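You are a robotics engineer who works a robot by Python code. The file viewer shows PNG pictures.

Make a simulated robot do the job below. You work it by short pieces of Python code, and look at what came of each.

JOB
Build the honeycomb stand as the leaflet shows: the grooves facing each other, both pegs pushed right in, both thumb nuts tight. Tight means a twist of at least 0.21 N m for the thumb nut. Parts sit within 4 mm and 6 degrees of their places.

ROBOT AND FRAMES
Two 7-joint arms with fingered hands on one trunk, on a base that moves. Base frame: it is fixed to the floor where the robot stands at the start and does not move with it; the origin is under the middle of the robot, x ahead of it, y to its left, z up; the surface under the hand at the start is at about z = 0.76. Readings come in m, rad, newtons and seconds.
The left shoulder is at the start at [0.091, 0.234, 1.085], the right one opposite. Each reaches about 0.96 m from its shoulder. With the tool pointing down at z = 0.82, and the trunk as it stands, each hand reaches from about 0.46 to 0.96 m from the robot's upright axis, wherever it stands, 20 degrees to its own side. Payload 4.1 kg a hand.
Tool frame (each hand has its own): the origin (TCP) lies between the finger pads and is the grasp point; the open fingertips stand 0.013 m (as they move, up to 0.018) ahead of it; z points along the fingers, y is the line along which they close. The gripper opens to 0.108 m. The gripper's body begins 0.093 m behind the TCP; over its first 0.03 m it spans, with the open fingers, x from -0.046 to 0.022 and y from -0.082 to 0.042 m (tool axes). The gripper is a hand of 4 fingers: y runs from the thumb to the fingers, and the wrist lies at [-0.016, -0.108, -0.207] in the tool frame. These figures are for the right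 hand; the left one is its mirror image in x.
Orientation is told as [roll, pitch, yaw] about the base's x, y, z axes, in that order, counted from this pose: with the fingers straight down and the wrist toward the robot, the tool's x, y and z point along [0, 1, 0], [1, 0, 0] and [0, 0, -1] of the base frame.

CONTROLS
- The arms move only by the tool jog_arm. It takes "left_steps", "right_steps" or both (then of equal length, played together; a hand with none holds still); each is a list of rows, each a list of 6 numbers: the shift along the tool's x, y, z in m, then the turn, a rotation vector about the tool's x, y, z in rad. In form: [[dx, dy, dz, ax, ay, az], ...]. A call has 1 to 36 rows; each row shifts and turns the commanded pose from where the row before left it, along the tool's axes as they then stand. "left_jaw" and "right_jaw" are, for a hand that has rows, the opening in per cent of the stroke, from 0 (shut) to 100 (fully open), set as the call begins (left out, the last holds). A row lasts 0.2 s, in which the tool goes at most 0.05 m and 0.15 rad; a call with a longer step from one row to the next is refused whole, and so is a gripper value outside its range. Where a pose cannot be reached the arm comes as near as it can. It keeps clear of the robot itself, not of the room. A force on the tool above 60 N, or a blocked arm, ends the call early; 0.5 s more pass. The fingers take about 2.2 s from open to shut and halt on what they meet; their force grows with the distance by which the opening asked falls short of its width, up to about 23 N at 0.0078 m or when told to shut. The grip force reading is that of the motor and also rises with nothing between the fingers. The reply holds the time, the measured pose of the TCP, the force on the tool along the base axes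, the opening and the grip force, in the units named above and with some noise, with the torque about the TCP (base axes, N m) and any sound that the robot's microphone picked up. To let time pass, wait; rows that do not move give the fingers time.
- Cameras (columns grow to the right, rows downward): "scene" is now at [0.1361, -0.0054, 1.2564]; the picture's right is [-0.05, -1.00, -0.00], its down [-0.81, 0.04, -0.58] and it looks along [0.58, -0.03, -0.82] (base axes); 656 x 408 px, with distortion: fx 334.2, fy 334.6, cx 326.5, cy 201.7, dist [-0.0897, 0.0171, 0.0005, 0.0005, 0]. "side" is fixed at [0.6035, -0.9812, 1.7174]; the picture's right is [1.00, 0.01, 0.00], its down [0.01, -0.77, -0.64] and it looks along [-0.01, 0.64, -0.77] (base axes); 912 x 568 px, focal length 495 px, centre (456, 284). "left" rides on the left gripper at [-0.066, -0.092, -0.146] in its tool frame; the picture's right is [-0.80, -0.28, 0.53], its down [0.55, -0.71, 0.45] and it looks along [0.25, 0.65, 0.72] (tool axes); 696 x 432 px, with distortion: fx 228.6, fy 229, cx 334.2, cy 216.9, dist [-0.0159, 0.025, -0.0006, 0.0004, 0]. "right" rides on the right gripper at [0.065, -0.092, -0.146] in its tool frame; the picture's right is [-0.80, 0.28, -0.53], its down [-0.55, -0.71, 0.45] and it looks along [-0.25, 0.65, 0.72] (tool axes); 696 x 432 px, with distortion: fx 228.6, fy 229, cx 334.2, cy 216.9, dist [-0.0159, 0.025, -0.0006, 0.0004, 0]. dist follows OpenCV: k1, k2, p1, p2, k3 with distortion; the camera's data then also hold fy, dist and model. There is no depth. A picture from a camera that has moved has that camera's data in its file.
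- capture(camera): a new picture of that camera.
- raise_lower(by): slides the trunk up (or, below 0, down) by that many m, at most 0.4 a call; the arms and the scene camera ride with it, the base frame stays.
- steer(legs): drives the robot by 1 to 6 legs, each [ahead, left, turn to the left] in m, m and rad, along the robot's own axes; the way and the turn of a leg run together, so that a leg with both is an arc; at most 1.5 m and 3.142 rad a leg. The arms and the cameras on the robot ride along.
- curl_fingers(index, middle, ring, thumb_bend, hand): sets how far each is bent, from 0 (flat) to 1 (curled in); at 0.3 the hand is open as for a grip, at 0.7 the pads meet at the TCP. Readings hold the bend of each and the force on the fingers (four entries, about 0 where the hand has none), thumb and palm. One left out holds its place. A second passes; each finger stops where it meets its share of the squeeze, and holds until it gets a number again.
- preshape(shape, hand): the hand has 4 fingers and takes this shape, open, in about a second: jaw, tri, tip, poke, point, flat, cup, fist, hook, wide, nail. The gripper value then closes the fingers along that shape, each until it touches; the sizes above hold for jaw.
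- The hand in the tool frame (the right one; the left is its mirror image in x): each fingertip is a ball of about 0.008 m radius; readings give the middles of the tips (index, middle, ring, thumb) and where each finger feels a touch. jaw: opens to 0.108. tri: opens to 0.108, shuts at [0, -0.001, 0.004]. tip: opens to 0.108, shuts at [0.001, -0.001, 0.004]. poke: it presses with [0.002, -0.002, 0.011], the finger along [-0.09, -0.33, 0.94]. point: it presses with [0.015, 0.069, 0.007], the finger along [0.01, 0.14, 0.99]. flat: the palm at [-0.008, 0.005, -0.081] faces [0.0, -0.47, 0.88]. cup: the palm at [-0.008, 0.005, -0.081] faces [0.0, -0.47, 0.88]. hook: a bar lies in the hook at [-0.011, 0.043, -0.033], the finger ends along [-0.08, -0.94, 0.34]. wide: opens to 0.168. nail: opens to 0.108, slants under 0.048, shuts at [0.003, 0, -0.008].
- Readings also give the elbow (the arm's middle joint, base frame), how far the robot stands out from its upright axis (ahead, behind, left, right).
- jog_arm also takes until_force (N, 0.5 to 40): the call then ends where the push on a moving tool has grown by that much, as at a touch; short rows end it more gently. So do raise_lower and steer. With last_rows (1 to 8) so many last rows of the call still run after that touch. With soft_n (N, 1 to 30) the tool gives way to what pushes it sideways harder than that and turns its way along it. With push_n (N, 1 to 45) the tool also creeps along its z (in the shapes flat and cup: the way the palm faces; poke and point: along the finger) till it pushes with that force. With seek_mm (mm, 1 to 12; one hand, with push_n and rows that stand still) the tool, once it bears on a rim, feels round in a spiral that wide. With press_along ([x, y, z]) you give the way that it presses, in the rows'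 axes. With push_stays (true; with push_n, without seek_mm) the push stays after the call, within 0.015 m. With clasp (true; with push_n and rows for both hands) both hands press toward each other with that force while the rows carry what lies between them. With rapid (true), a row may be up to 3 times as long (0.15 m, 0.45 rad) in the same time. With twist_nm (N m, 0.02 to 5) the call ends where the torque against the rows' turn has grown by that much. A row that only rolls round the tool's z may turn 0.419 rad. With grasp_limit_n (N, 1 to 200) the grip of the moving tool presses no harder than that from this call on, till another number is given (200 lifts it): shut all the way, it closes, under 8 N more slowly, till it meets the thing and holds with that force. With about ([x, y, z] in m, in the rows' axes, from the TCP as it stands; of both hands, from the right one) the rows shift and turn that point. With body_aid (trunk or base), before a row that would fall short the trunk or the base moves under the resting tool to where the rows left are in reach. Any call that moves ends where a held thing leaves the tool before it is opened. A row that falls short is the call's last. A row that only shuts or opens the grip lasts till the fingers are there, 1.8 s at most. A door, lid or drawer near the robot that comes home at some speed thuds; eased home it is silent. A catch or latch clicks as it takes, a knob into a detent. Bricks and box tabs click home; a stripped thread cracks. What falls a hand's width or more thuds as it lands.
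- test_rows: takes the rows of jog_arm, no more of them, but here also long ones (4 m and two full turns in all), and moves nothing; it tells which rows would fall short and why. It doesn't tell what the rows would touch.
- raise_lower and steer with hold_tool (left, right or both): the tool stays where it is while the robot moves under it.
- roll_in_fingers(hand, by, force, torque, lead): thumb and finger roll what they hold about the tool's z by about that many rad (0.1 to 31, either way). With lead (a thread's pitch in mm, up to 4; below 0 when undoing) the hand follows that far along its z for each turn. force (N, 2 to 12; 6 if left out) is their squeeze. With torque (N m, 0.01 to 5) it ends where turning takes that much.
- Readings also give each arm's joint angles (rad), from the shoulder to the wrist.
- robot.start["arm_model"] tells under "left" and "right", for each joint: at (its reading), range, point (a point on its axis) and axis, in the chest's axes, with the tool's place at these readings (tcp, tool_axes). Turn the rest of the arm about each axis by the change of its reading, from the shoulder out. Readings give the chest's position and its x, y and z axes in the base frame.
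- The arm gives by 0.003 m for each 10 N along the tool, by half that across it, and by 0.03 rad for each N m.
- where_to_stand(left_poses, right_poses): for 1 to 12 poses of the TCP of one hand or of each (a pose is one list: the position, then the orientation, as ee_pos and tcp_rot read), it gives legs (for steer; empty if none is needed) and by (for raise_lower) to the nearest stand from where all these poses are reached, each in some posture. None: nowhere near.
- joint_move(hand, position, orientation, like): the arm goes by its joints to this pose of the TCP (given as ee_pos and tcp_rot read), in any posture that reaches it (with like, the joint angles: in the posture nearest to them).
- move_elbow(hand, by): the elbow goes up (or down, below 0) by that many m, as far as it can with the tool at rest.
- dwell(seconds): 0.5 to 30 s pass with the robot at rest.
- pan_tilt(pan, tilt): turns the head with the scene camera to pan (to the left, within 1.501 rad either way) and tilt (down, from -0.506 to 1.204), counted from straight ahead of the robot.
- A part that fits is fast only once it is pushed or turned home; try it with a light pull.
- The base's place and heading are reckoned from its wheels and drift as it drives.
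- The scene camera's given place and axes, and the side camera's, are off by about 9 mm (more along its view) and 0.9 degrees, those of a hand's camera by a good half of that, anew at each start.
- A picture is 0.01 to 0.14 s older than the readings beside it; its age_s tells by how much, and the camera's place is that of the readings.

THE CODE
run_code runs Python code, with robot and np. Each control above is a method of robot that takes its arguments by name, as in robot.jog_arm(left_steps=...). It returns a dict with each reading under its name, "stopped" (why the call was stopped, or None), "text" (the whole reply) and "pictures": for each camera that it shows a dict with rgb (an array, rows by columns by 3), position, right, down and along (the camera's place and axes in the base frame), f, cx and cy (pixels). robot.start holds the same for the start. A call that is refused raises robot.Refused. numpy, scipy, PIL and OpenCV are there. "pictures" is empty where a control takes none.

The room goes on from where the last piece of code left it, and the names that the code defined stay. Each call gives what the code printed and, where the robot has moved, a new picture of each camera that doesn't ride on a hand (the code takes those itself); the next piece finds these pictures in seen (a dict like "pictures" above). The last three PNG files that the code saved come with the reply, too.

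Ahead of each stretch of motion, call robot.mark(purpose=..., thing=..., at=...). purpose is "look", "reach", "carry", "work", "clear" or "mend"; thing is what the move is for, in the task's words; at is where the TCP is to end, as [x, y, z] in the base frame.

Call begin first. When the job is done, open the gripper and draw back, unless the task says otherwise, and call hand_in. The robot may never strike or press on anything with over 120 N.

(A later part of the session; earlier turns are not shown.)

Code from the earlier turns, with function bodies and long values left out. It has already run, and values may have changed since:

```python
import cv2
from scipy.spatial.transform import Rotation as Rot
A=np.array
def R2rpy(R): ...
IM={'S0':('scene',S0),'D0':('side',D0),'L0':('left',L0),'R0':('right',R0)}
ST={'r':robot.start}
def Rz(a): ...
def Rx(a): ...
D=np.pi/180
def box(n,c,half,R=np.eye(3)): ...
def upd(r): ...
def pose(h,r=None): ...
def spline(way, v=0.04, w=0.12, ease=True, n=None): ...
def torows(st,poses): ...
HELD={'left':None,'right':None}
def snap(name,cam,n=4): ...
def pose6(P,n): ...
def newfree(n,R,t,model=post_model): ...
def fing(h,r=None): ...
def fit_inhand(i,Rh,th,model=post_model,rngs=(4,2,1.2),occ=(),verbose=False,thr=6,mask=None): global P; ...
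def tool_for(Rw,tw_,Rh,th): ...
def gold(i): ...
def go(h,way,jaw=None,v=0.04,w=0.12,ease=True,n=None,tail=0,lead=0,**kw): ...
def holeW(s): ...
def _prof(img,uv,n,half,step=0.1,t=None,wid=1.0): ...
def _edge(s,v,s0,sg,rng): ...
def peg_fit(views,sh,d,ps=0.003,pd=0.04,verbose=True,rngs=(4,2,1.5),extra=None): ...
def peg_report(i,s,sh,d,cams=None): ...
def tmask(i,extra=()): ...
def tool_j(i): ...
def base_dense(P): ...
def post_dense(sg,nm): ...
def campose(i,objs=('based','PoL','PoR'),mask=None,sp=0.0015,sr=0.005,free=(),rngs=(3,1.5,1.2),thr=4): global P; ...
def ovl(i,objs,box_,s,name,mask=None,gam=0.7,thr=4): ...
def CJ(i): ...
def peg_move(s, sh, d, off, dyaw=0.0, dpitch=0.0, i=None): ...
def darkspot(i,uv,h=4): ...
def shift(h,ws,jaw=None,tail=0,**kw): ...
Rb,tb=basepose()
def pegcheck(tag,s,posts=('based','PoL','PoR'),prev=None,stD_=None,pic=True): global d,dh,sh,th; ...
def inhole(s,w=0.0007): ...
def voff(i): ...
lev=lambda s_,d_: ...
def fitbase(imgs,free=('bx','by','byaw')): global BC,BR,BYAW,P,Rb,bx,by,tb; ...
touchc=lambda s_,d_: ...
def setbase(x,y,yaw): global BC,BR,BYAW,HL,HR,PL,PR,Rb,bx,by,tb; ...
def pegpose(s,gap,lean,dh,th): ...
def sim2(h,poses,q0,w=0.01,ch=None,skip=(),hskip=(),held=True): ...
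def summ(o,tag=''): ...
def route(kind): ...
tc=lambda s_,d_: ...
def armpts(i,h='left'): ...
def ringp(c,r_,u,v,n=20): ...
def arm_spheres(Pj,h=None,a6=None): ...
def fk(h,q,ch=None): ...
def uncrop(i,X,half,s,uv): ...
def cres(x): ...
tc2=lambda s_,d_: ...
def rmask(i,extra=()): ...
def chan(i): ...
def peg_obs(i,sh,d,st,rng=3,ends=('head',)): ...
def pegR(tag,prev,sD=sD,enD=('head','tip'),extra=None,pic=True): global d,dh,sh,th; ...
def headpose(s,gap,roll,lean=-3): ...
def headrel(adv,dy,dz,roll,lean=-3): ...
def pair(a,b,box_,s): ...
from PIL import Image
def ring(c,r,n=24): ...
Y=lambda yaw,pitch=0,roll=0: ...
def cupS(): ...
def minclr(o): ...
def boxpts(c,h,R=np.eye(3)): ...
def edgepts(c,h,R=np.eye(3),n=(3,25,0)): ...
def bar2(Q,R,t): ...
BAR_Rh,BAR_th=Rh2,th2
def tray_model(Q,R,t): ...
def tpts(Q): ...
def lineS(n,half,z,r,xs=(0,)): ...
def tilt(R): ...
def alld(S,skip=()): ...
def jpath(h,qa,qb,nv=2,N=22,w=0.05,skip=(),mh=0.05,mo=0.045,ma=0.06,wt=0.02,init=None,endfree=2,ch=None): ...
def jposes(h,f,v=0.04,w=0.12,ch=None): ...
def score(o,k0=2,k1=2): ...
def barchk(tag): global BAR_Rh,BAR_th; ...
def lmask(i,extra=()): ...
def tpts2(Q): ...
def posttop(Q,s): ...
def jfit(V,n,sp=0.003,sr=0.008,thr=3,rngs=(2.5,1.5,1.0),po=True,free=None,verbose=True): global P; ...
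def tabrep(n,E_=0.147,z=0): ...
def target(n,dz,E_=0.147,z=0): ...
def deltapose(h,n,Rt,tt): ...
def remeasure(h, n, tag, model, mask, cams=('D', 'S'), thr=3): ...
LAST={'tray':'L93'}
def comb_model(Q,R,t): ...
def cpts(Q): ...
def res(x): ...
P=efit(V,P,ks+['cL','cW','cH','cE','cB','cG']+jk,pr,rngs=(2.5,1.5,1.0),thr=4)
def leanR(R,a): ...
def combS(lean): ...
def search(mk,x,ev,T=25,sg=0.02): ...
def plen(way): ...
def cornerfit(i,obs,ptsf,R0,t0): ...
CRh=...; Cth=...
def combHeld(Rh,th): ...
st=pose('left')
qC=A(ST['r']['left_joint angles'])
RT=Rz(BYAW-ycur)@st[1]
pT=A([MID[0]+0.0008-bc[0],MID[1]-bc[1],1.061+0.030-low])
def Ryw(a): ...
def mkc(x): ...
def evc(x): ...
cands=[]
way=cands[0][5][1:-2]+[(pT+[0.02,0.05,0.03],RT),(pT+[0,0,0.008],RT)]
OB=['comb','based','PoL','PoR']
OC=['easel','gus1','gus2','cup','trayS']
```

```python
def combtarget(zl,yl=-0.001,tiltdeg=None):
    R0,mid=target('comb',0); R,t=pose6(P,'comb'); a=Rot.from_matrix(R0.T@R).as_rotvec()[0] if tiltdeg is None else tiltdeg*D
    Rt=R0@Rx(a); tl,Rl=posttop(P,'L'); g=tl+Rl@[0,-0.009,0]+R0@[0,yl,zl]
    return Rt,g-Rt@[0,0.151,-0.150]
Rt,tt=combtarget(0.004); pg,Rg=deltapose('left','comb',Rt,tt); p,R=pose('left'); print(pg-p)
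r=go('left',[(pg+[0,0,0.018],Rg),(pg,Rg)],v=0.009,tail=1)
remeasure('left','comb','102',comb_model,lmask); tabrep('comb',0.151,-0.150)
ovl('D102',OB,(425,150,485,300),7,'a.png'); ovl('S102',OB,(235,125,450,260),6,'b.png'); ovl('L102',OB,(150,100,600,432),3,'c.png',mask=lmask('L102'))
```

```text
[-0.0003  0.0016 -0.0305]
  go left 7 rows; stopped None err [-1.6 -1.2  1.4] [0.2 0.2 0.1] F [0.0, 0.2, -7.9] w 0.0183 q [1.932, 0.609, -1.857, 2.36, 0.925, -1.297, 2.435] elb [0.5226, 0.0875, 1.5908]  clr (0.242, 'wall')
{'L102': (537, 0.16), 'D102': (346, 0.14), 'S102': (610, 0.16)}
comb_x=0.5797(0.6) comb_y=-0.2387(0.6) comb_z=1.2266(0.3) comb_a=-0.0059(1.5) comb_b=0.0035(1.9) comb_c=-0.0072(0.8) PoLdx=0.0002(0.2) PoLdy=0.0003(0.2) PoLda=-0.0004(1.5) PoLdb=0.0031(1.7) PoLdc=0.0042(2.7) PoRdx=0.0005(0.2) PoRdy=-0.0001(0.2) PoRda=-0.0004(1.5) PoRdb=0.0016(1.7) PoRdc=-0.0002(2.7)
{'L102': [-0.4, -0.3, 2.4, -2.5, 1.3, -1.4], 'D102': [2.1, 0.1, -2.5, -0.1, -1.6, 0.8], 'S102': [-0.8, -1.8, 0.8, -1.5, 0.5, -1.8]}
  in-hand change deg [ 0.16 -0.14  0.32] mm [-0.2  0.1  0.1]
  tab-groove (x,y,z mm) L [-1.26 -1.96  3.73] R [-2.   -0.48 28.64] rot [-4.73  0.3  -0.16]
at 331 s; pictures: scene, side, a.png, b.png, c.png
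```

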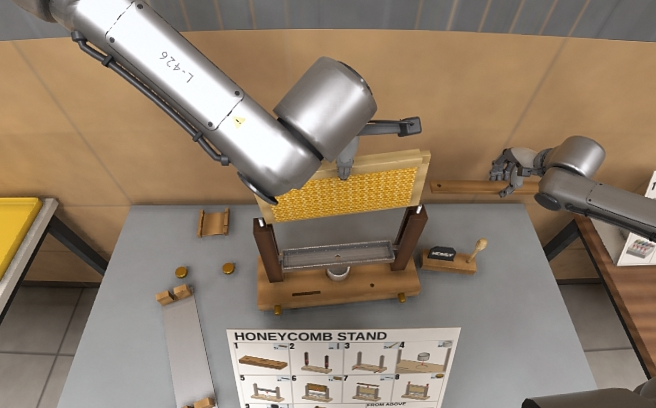

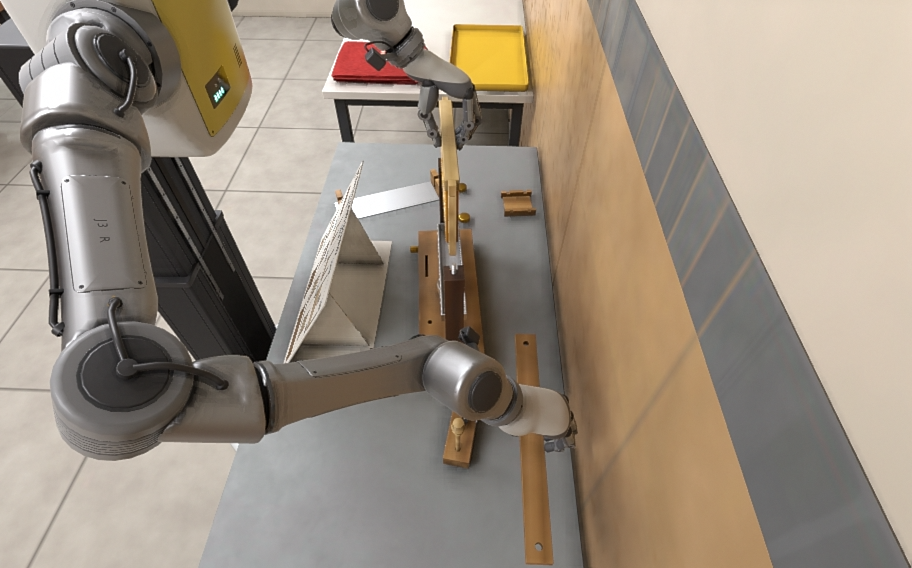

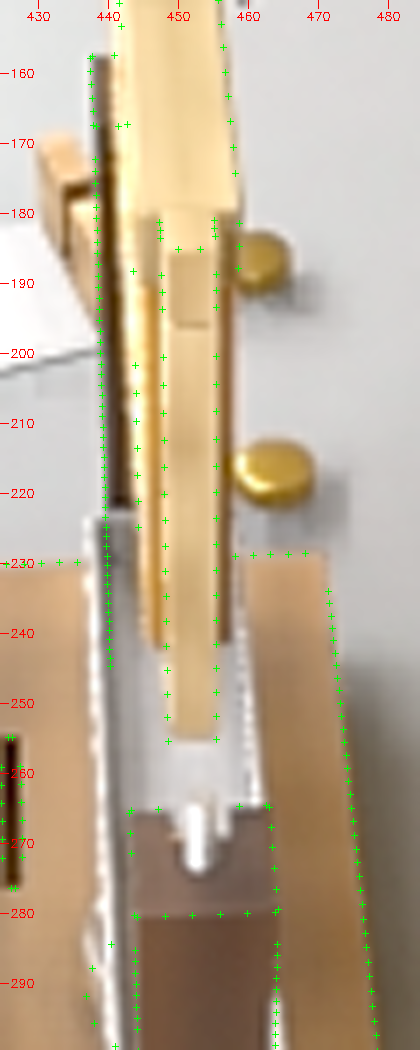

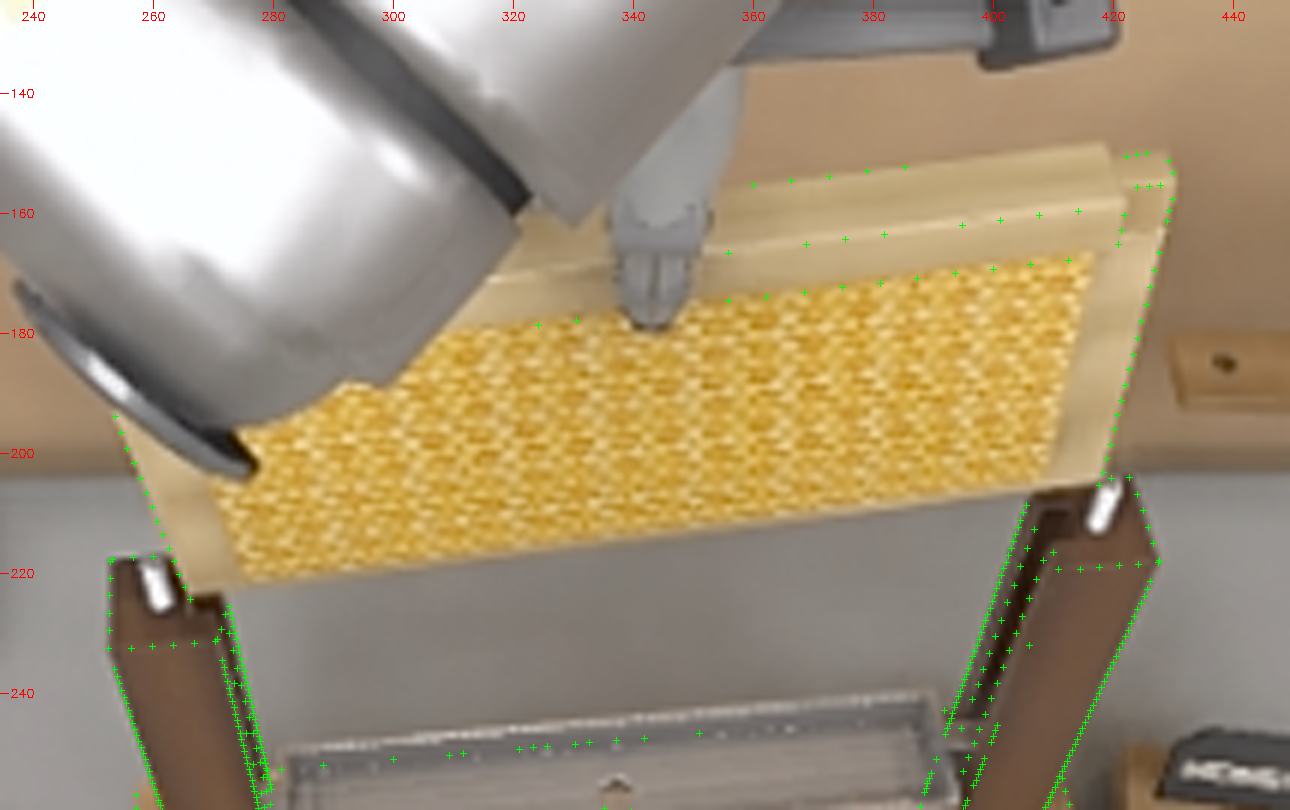

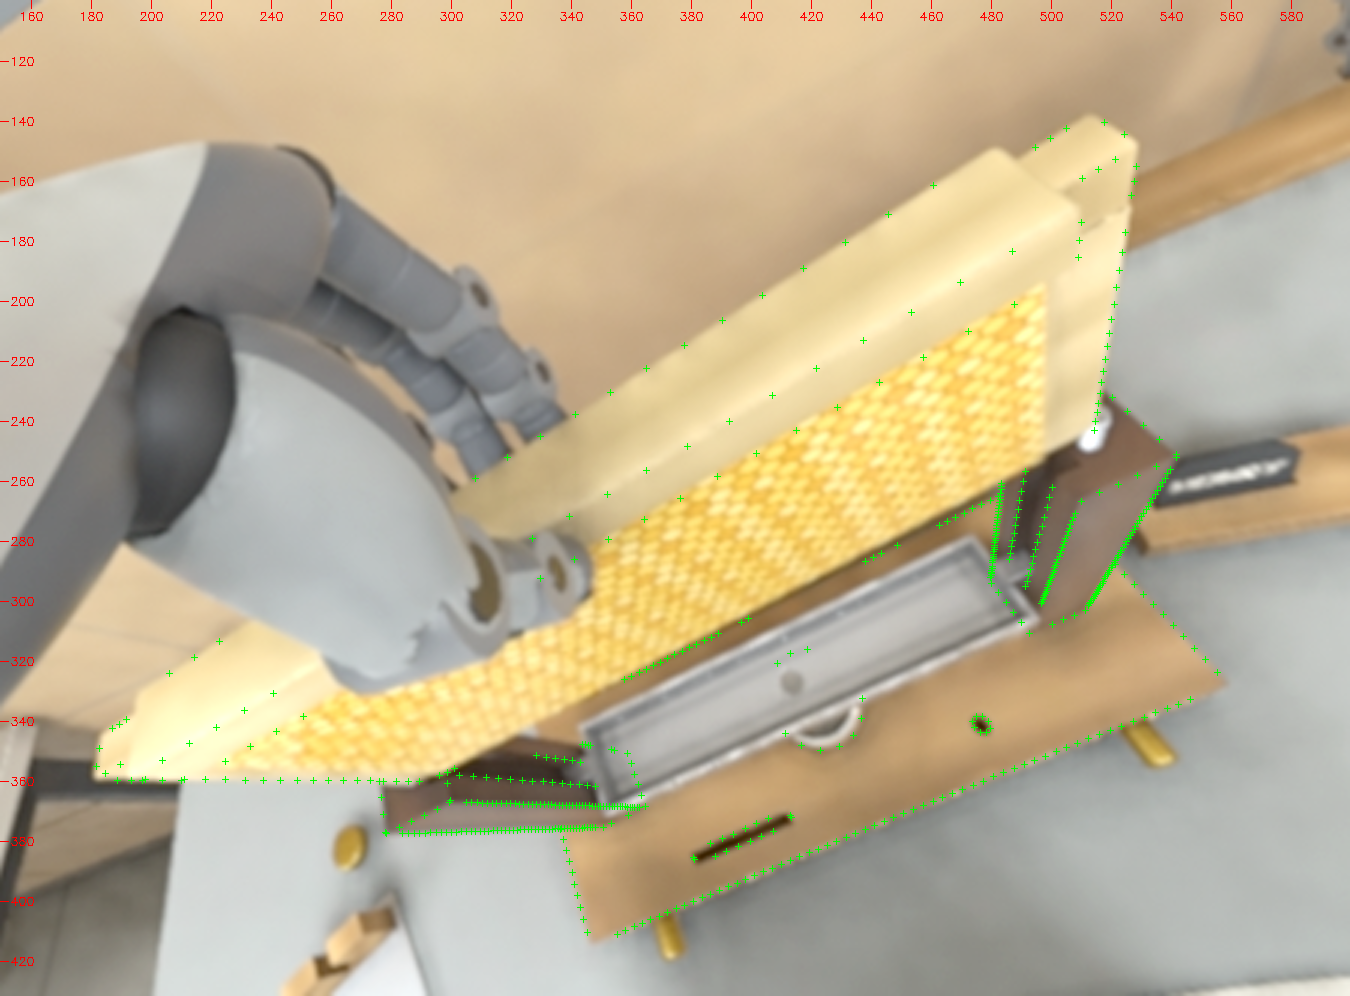

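```python
p,R=pose('left'); Rg=Rz(0.15*D)@R; d=Rb@A([0.0015,0.0007,0])
poses=[(p+d,Rg)]+[(p+d+[0,0,-0.0032*k],Rg) for k in range(1,9)]
r=upd(robot.jog_arm(left_steps=torows((p,R),poses),until_force=3)); print(r['stopped'],r['time'],r.get('sound',''),np.round((pose('left')[0]-p)*1e3,1)); fing('left')
remeasure('left','comb','103',comb_model,lmask); tabrep('comb',0.151,-0.150)
ovl('D103',OB,(425,200,485,300),10,'a.png'); ovl('S103',OB,(235,125,450,260),6,'b.png')
```

```text
None 333.6  [  4.1   1.2 -27.4]
   tips [[-0.0104, 0.0137, 0.0038], [0.0104, 0.0165, 0.0029], [0.028, 0.0149, 0.0013], [0.001, -0.0194, 0.0026]] 
   touch [[-0.0105, 0.0102, 0.0041], [0.0097, 0.0102, 0.0021], [0.0282, 0.0095, 0.0008], [0.0006, -0.0139, 0.0034]] ff [11.9, 3.0, 4.1, 0.0, 19.0, 0.0] w 0.0184 g 22.0 F [-0.5, 0.0, -9.0] T [0.02, -0.01, 0.03]
{'L103': (508, 0.16), 'D103': (343, 0.14), 'S103': (583, 0.17)}
comb_x=0.5826(0.6) comb_y=-0.2385(0.5) comb_z=1.2003(0.2) comb_a=-0.0123(1.5) comb_b=0.0032(1.9) comb_c=-0.0005(0.8) PoLdx=0.0004(0.2) PoLdy=0.0002(0.2) PoLda=0.0019(1.5) PoLdb=0.0035(1.7) PoLdc=0.0021(2.7) PoRdx=0.0003(0.2) PoRdy=-0.0004(0.2) PoRda=0.0003(1.4) PoRdb=0.0011(1.7) PoRdc=0.0005(2.6)
{'L103': [-0.0, -2.6, 1.2, -2.7, -0.7, 0.2], 'D103': [1.8, -0.2, -2.3, -0.4, -1.5, 1.7], 'S103': [0.9, -2.0, 0.8, -1.5, -1.1, -0.0]}
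  in-hand change deg [ 0.26 -0.83 -0.01] mm [ 0.1 -0.1  0.4]
  tab-groove (x,y,z mm) L [  0.73  -3.31 -24.23] R [ 0.36 -1.8   4.4 ] rot [-5.44  0.61 -0.23]
at 334 s; pictures: scene, side, a.png, b.png
```

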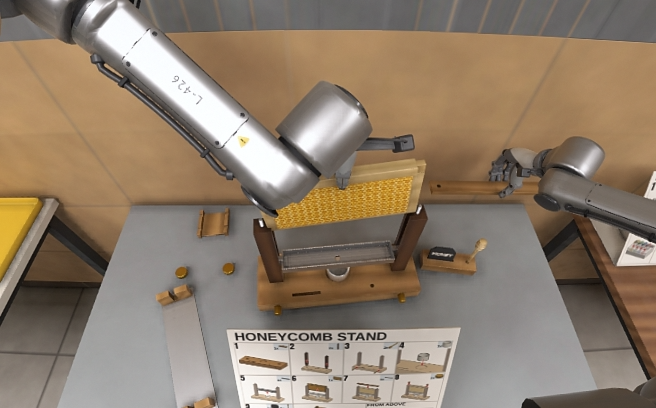

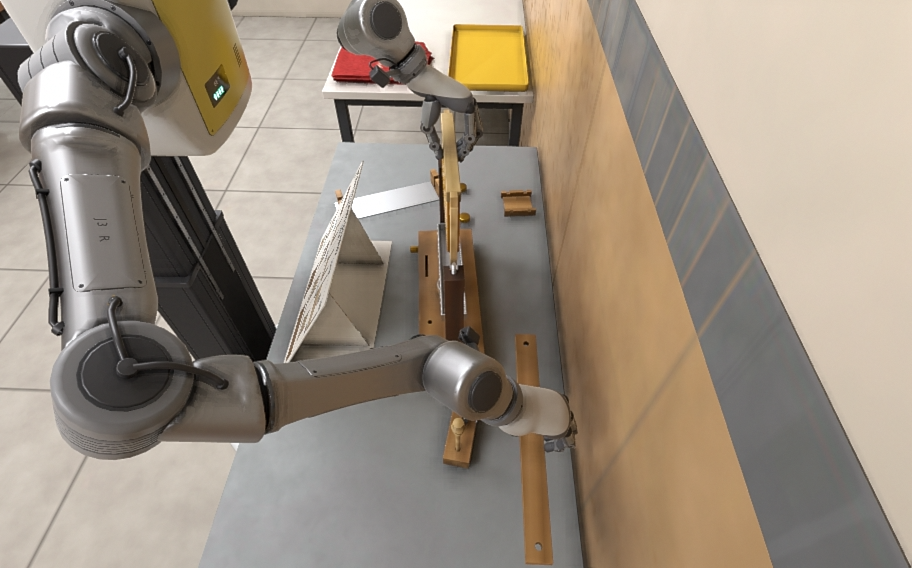

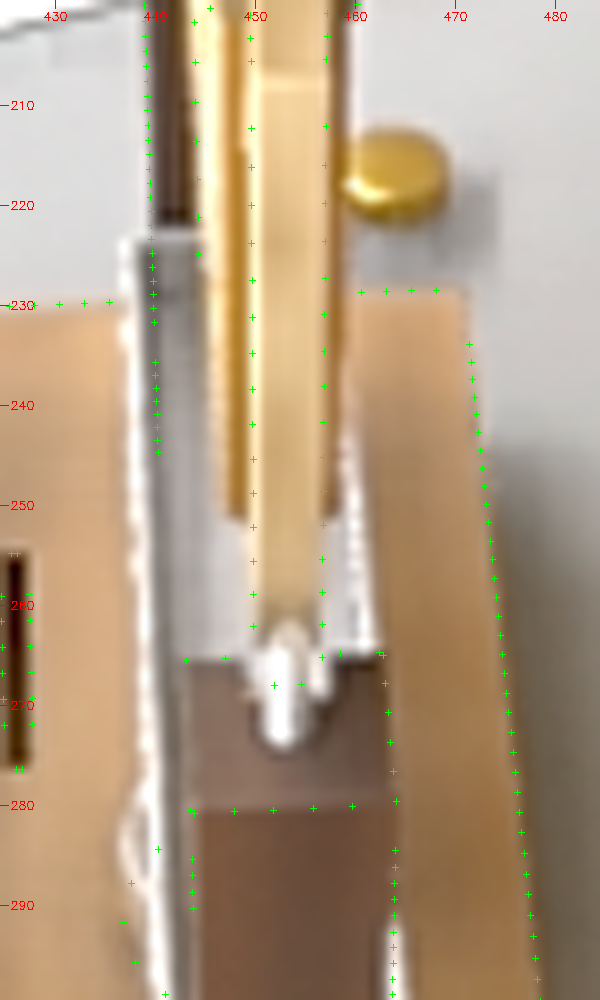

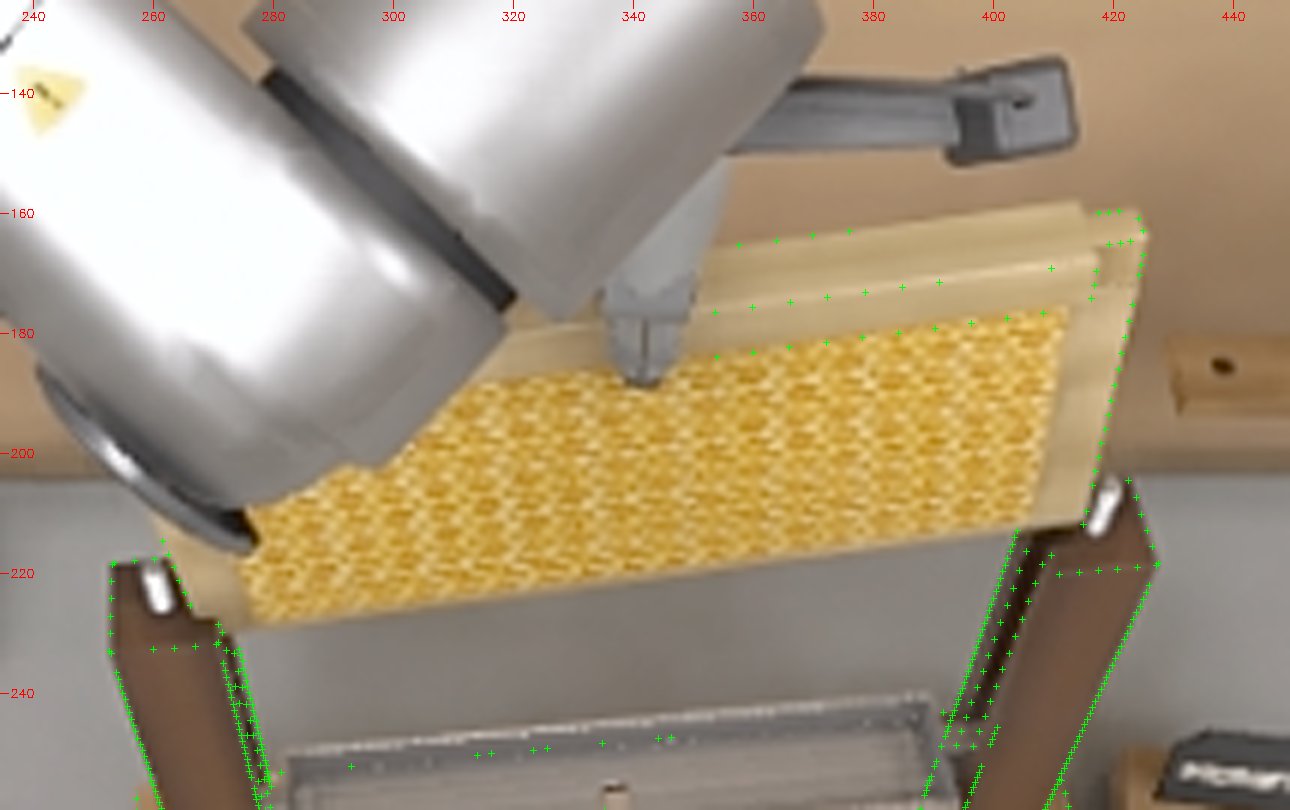

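```python
p,R=pose('left'); d=Rb@A([-0.0007,0.0025,0]); Rg=Rx(0.5*D)@R
poses=[(p+d,R),(p+d+[0,0,-0.001],Rg)]+[(p+d+[0,0,-0.001-0.003*k],Rg) for k in range(1,5)]
r=upd(robot.jog_arm(left_steps=torows((p,R),poses),until_force=2.5)); print(r['stopped'],r['time'],r.get('sound',''),np.round((pose('left')[0]-p)*1e3,1)); fing('left')
remeasure('left','comb','104',comb_model,lmask); tabrep('comb',0.151,-0.150)
ovl('S104',OB,(235,125,450,260),6,'b.png')
```

```text
None 335.3  [ -1.1   1.9 -12. ]
   tips [[-0.0099, 0.0151, 0.0038], [0.0104, 0.0165, 0.0029], [0.028, 0.0149, 0.0013], [0.001, -0.0194, 0.0026]] 
   touch [[-0.0091, 0.0104, 0.0045], [0.0092, 0.0101, 0.0021], [0.0277, 0.0102, 0.0011], [0.0018, -0.014, 0.003]] ff [11.7, 3.0, 3.8, 0.0, 18.6, 0.0] w 0.0187 g 22.6 F [0.3, 0.1, -8.1] T [-0.01, -0.02, 0.0]
{'L104': (485, 0.14), 'D104': (334, 0.14), 'S104': (586, 0.17)}
comb_x=0.5819(0.6) comb_y=-0.2368(0.6) comb_z=1.1874(0.2) comb_a=-0.0025(1.6) comb_b=-0.0019(2.1) comb_c=0.0048(0.9) PoLdx=0.0006(0.2) PoLdy=0.0004(0.2) PoLda=-0.0049(1.5) PoLdb=0.0027(1.7) PoLdc=0.0027(2.7) PoRdx=0.0005(0.2) PoRdy=-0.0001(0.2) PoRda=0.0020(1.4) PoRdb=0.0011(1.7) PoRdc=0.0010(2.5)
{'L104': [-0.8, -2.2, 0.9, -0.9, -0.6, 1.0], 'D104': [2.2, 0.3, -1.5, 0.1, -1.7, 1.2], 'S104': [1.3, -1.8, 0.5, -1.3, -1.6, -0.2]}
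  in-hand change deg [-0.06 -0.14 -0.35] mm [-0.2  0.1  0. ]
  tab-groove (x,y,z mm) L [ -0.55  -2.24 -36.13] R [ 0.93  1.13 -9.87] rot [-4.98  0.49  0.16]
at 335 s; pictures: scene, side, b.png
```

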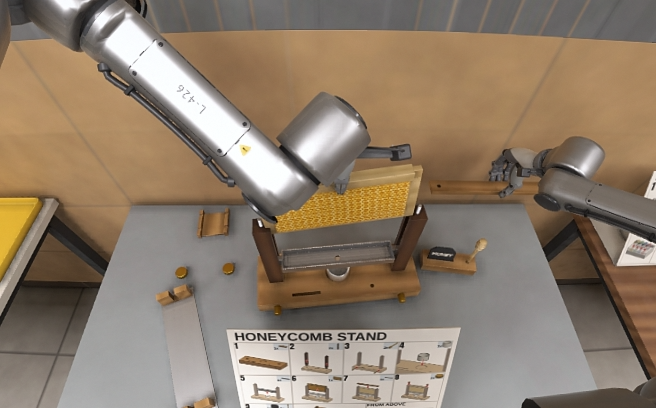

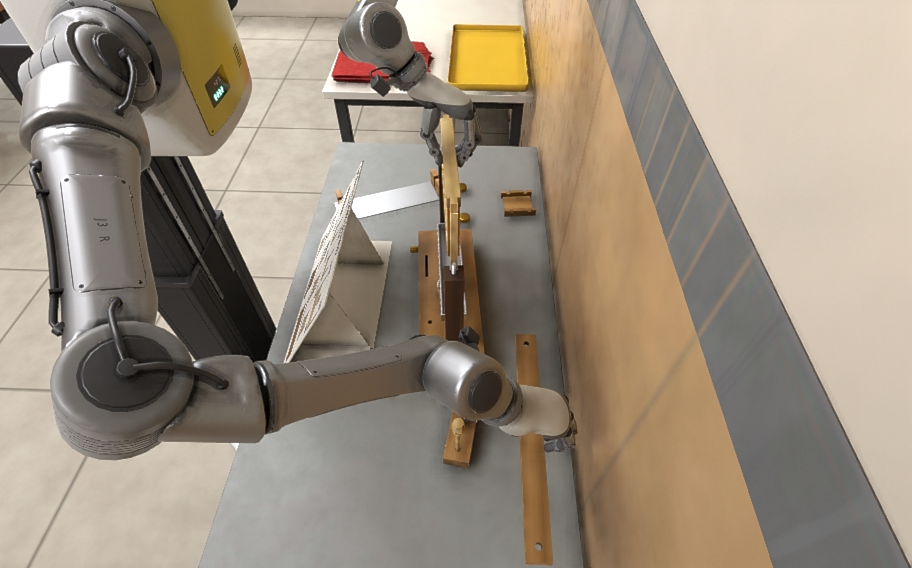

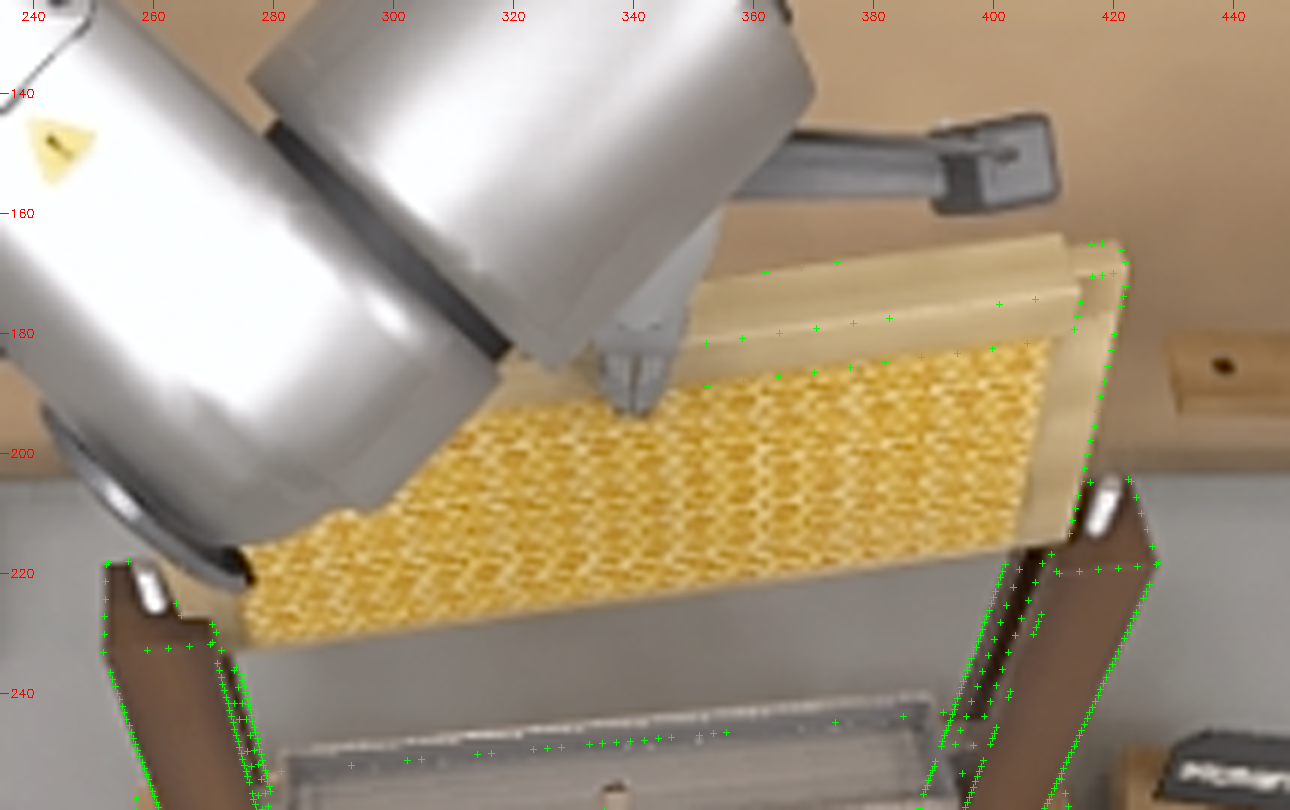

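```python
p,R=pose('left'); Rw,tw_=pose6(P,'comb'); R0,mid=target('comb',0)
dxy=(mid-tw_)*[1,1,0]; print(dxy); ax=Rb[:,0]; poses=[]
for k in range(1,25):
    s=min(1,k/9); poses.append((p+dxy*s+[0,0,-0.0048*k],Rot.from_rotvec(ax*4*D*s).as_matrix()@R))
for k in range(1,8): poses.append((poses[23][0]+[0,0,-0.0025*k],poses[23][1]))
o=sim2('left',poses[::3],ST['r']['left_joint angles'],w=0.025,held=False); summ(o)
r=upd(robot.jog_arm(left_steps=torows((p,R),poses),until_force=5)); print(r['stopped'],r['time'],r.get('sound',''),np.round((pose('left')[0]-p)*1e3,1)); fing('left')
snap('L105','left',6); snap('D105','side',6); snap('S105','scene',6); barchk('105')
Image.fromarray(cv2.resize(IM['L105'][1]['rgb'],None,fx=2,fy=2,interpolation=cv2.INTER_CUBIC)).save('a.png')
```

```text
[-0.0006 -0.0125 -0.    ]
 11 arm (0.177, 'studL', 10) hand (0.109, 'postL', 10) held (9, None, 0) bad [] marg 0.20 dq 0.04 q [ 1.66  0.35 -2.07  2.11  0.67 -1.32  2.52] elb [0.56 0.02 1.46]
None 342.0  [   0.4  -12.3 -132.8]
   tips [[-0.008, 0.014, 0.0034], [0.0101, 0.0152, 0.0029], [0.028, 0.0149, 0.0013], [0.001, -0.0194, 0.0026]] 
   touch [[-0.009, 0.0098, 0.0043], [0.0102, 0.0092, 0.0033], [0.0281, 0.0086, 0.0016], [0.0013, -0.0141, 0.0031]] ff [10.8, 2.9, 3.7, 0.0, 17.5, 0.0] w 0.0187 g 22.5 F [0.4, -0.2, -7.4] T [0.04, -0.06, -0.02]
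  bar holes px [136.4 151.2] [474.8 353.4] w 0.0323 ff [4.5, 1.9, 1.9, 0.0, 8.5, 0.1] tips [[0.0088, 0.0205, 0.0039], [-0.0081, 0.0208, 0.0043], [-0.0277, 0.0206, -0.0001], [-0.0021, -0.0267, 0.0028]]
at 342 s; pictures: scene, side, a.png
```

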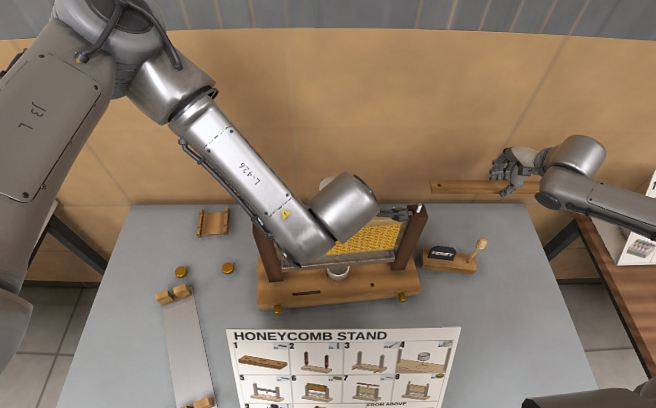

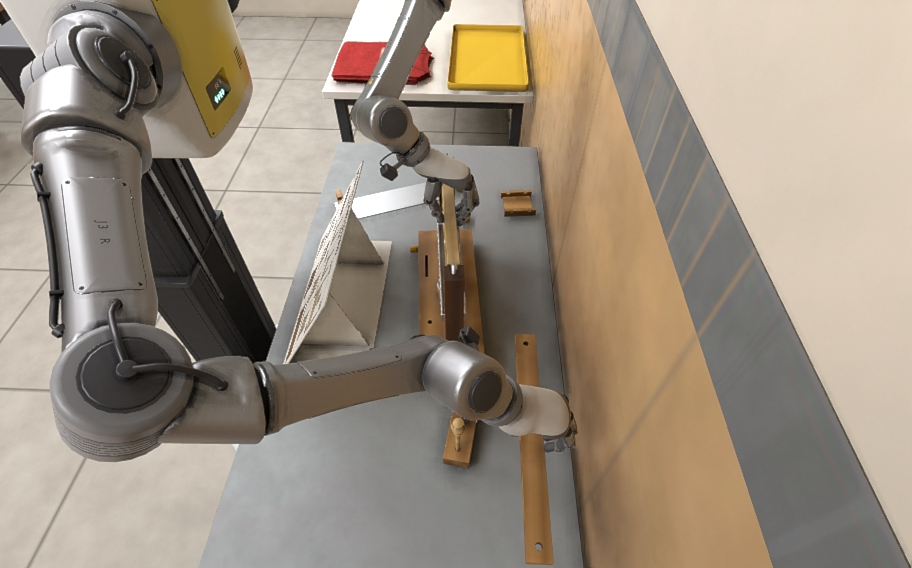

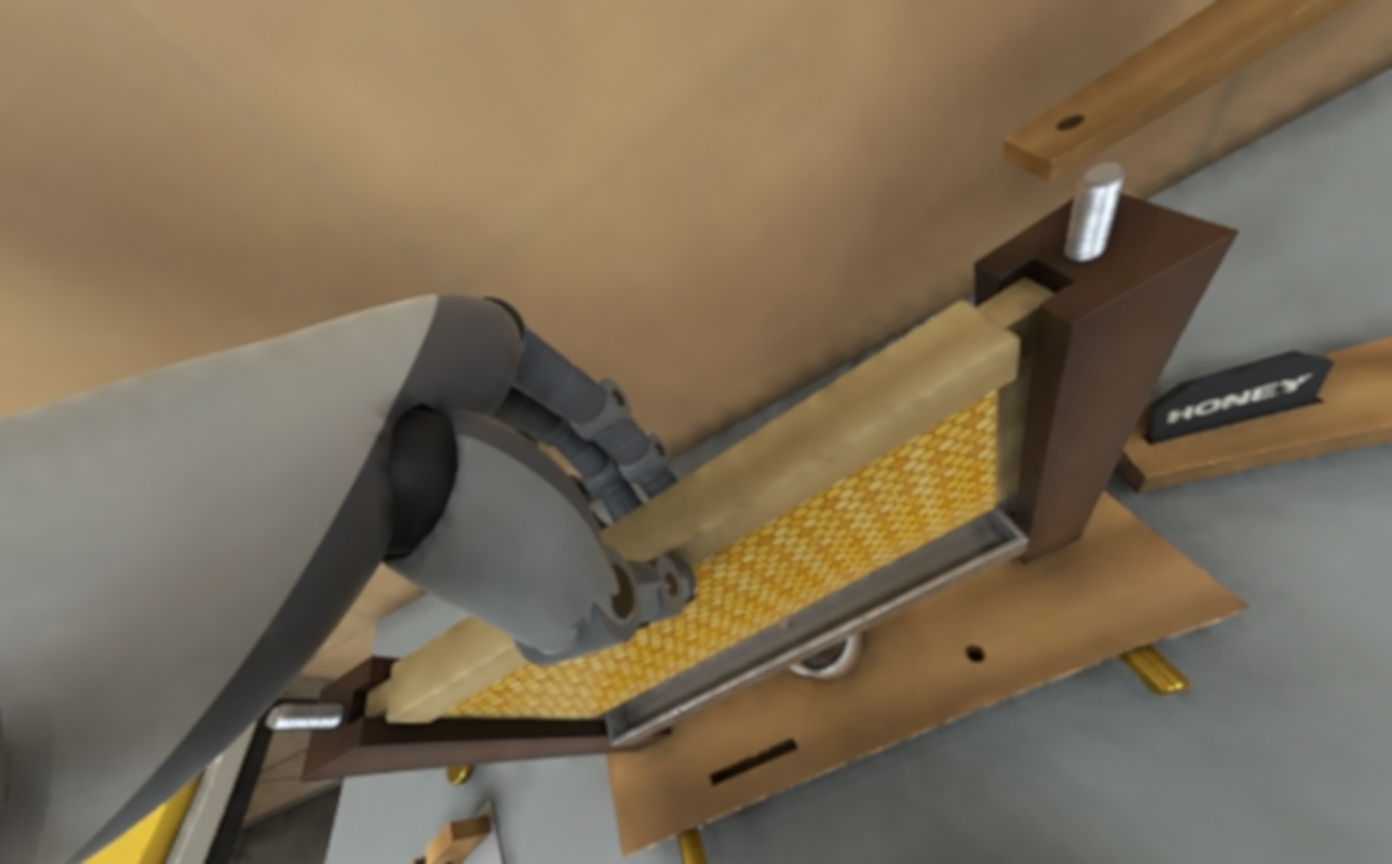

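```python
r=shift('left',[[0,0,-0.0015]]*8,until_force=5); fing('left')
LAST['comb']='L104'
snap('L106','left',6)
pj,Rj=tool_j('L104'); Rw,tw_=pose6(P,'comb'); Rh,th=Rj.T@Rw,Rj.T@(tw_-pj)
for k in range(6): P[f'jL106_{k}']=P[f'jL104_{k}']
pj,Rj=tool_j('L106'); newfree('comb',Rb.copy(),pj+Rj@th,comb_model)
jfit({'L106':(OB,OC,lmask('L106'))},'comb',rngs=(4,2,1.2)); tabrep('comb',0.151,0)
ovl('L106',OB,(120,60,640,432),3,'c.png',mask=lmask('L106'))
```

```text
shift left moved [-0.1  1.5 -0.3] stopped stopped in row 3 (left hand): the force on the tool changed by as much as was asked; the commanded pose now lies on the row's line, as far along as the tool got F [0.3, -0.3, -7.9] T [0.05, -0.06, 0.05] w 0.0187 
   tips [[-0.0085, 0.0138, 0.0037], [0.0102, 0.015, 0.002], [0.028, 0.0149, 0.0013], [0.001, -0.0194, 0.0026]] 
   touch [[-0.0096, 0.0098, 0.0039], [0.0097, 0.0093, 0.0019], [0.0278, 0.0082, 0.0007], [0.0008, -0.0163, 0.003]] ff [11.1, 2.7, 3.7, 0.0, 17.6, 0.0] w 0.0187 g 21.9 F [0.3, -0.3, -7.9] T [0.05, -0.06, 0.05]
{'L106': (426, 0.14)}
comb_x=0.5816(0.6) comb_y=-0.2496(0.5) comb_z=1.0547(0.3) comb_a=0.0109(3.3) comb_b=-0.0043(3.0) comb_c=0.0160(2.0) PoLdx=0.0006(0.2) PoLdy=0.0002(0.3) PoLda=-0.0061(2.0) PoLdb=-0.0009(2.4) PoLdc=-0.0011(2.7) PoRdx=0.0012(0.2) PoRdy=-0.0002(0.2) PoRda=0.0004(1.3) PoRdb=0.0005(2.4) PoRdc=0.0080(2.3)
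{'L106': [-1.1, 0.7, 1.8, 1.6, -2.4, -4.1]}
  tab-groove (x,y,z mm) L [-1.52 -1.45 -4.69] R [ 2.5   0.7  -7.84] rot [ 0.61 -0.29  0.91]
at 343 s; pictures: scene, side, c.png
```

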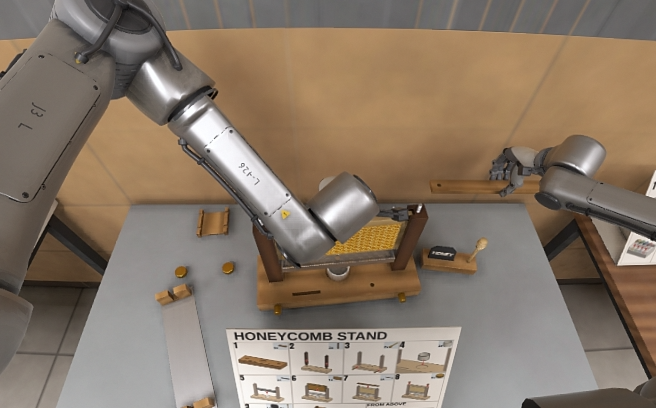

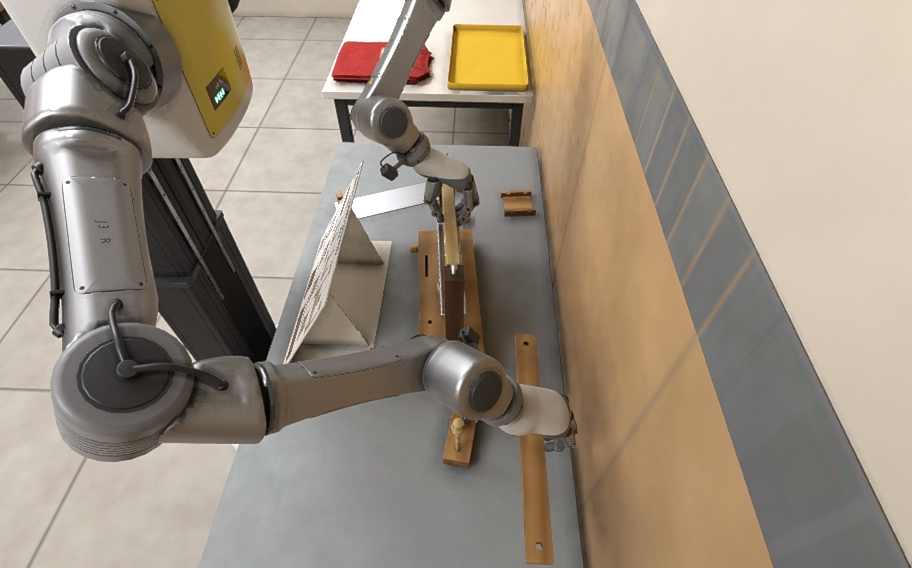

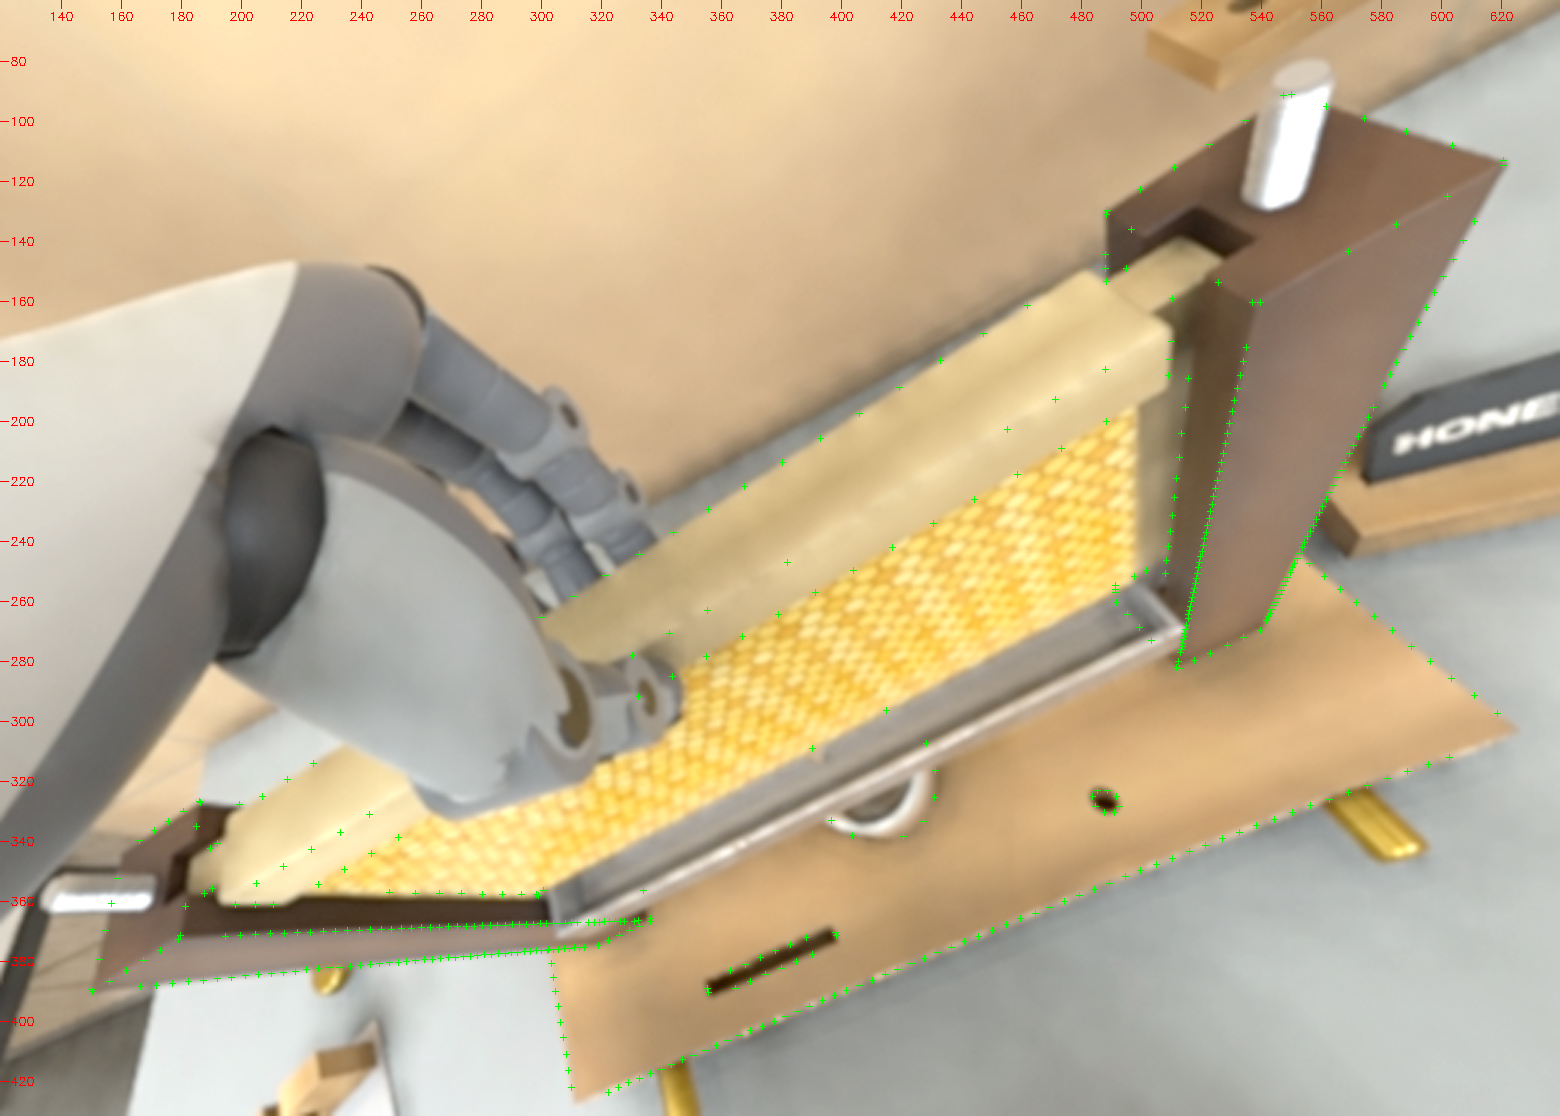

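```python
HELD['left']=None
box('combS',tb+Rb@[0.005,0,0.172],[0.012,0.14,0.072],Rb)
N1=A([0.614,0.052,0.759]); N2=A([0.604,0.186,0.759])
st=pose('left'); qL=A(ST['r']['left_joint angles'])
for yw in (0,-10):
    wl=[(st[0]+[0,0,0.05],st[1]),(A([0.60,-0.15,1.15]),Y(yw)),(A([0.63,0.02,1.10]),Y(yw)),(A([0.62,0.06,0.93]),Y(yw)),(N1+[0,0,0.07],Y(yw)),(N1+[0,0,0.014],Y(yw))]
    o=sim2('left',spline([st]+wl),qL,w=0.05,hskip=('table','combS')); summ(o,f'L{yw}')
for (p,R),t in zip(spline([st]+wl),o): print(np.round(p,3),np.round(t[0],2),t[2],t[3])
snap('R106','right',6); BAR_Rh2,BAR_th2=fit_inhand('R106',BAR_Rh,BAR_th,model=bar2,mask=rmask('R106'),thr=4)
R0,mid=target('comb',0); pb,Rbar=tool_for(R0,mid+[0,0,0.012+0.025+0.008],BAR_Rh2,BAR_th2); print(pb,np.round(A(R2rpy(Rbar))/D,1))
sr=pose('right'); wr=[(A([0.70,-0.60,1.10]),sr[1]),(A([0.63,-0.40,1.16]),Rbar),(pb+[0.005,-0.015,0.03],Rbar),(pb,Rbar)]
o=sim2('right',spline([sr]+wr),ST['r']['right_joint angles'],w=0.035); summ(o[:-2],'R'); summ(sim2('right',[(pb-[0,0,0.033],Rbar)],o[-1][0],w=0.05,held=False))
```

```text
L0 19 arm (0.097, 'postL', 16) hand (0.047, 'studL', 6) held (9, None, 0) bad [] marg 0.12 dq 0.13 q [ 0.9   0.78 -2.1   1.51 -0.2  -0.77  2.34] elb [0.43 0.26 1.25]
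L-10 19 arm (0.111, 'combst', 18) hand (0.049, 'studL', 6) held (9, None, 0) bad [] marg 0.13 dq 0.15 q [ 0.84  0.83 -2.    1.46 -0.32 -0.62  2.22] elb [0.42 0.27 1.24]
[ 0.585 -0.252  1.07 ] [ 1.7   0.38 -2.04  2.15  0.71 -1.33  2.5 ] (0.192, 'studL') (0.11, 'postL')
[ 0.585 -0.252  1.099] [ 1.75  0.41 -2.    2.19  0.76 -1.33  2.49] (0.213, 'studL') (0.116, 'postL')
[ 0.588 -0.234  1.123] [ 1.79  0.5  -2.01  2.25  0.74 -1.28  2.41] (0.221, 'wall') (0.114, 'postL')
[ 0.594 -0.193  1.142] [ 1.81  0.64 -2.06  2.33  0.66 -1.2   2.3 ] (0.224, 'studL') (0.1, 'studL')
[ 0.6  -0.15  1.15] [ 1.82  0.78 -2.12  2.37  0.57 -1.1   2.19] (0.225, 'studL') (0.07, 'studL')
[ 0.607 -0.111  1.147] [ 1.8   0.88 -2.17  2.38  0.5  -1.05  2.14] (0.224, 'studL') (0.051, 'studL')
[ 0.615 -0.067  1.139] [ 1.73  1.01 -2.18  2.38  0.43 -1.    2.05] (0.223, 'studL') (0.049, 'studL')
[ 0.623 -0.026  1.126] [ 1.66  1.11 -2.18  2.35  0.38 -0.94  1.97] (0.222, 'studL') (0.072, 'studL')
[0.629 0.007 1.111] [ 1.6   1.18 -2.17  2.32  0.32 -0.88  1.92] (0.222, 'studL') (0.09, 'postL')
[0.63  0.025 1.093] [ 1.54  1.21 -2.17  2.28  0.27 -0.84  1.91] (0.218, 'studL') (0.1, 'postL')
[0.629 0.038 1.063] [ 1.46  1.2  -2.17  2.23  0.18 -0.82  1.93] (0.202, 'studL') (0.109, 'postL')
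[0.626 0.049 1.024] [ 1.36  1.18 -2.16  2.15  0.08 -0.79  1.97] (0.181, 'studL') (0.108, 'studL')
[0.623 0.056 0.979] [ 1.25  1.14 -2.14  2.06 -0.01 -0.77  2.02] (0.162, 'studL') (0.088, 'postL')
[0.62  0.06  0.937] [ 1.16  1.09 -2.11  1.96 -0.09 -0.75  2.06] (0.143, 'postL') (0.074, 'postL')
[0.618 0.058 0.899] [ 1.08  1.03 -2.09  1.86 -0.15 -0.74  2.1 ] (0.127, 'postL') (0.071, 'postL')
[0.615 0.054 0.86 ] [ 1.    0.97 -2.07  1.76 -0.2  -0.72  2.13] (0.116, 'postL') (0.068, 'postL')
[0.614 0.052 0.821] [ 0.93  0.91 -2.04  1.64 -0.25 -0.69  2.17] (0.114, 'postL') (0.067, 'postL')
[0.614 0.052 0.79 ] [ 0.87  0.85 -2.02  1.53 -0.29 -0.65  2.2 ] (0.114, 'postL') (0.066, 'base')
[0.614 0.052 0.773] [ 0.84  0.83 -2.    1.46 -0.32 -0.62  2.22] (0.111, 'combst') (0.064, 'sup1')
R106 in-hand change deg [ 1.36  0.17 -0.13] TCP in obj [3.4 3.1 2.5] world t [ 0.7154 -0.6661  0.9853] axis [ 0.032  -0.0073  0.9995]
[ 0.5844 -0.2459  1.1084] [ 3.6 -1.8  5.3]
R 14 arm (0.163, 'wall', 0) hand (0.05, 'wall', 0) held (0.027, 'studR', 13) bad [] marg 0.07 dq 0.12 q [ 0.86  0.76 -1.15  2.42  0.43 -1.7   1.52] elb [ 0.44 -0.63  1.25]
 1 arm (0.16, 'studR', 0) hand (0.015, 'combS', 0) held (9, None, 0) bad [] marg 0.20 dq 0.00 q [ 0.78  0.68 -1.27  2.31  0.26 -1.63  1.54] elb [ 0.43 -0.62  1.21]
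at 343 s; pictures: none, as the robot has not moved
```

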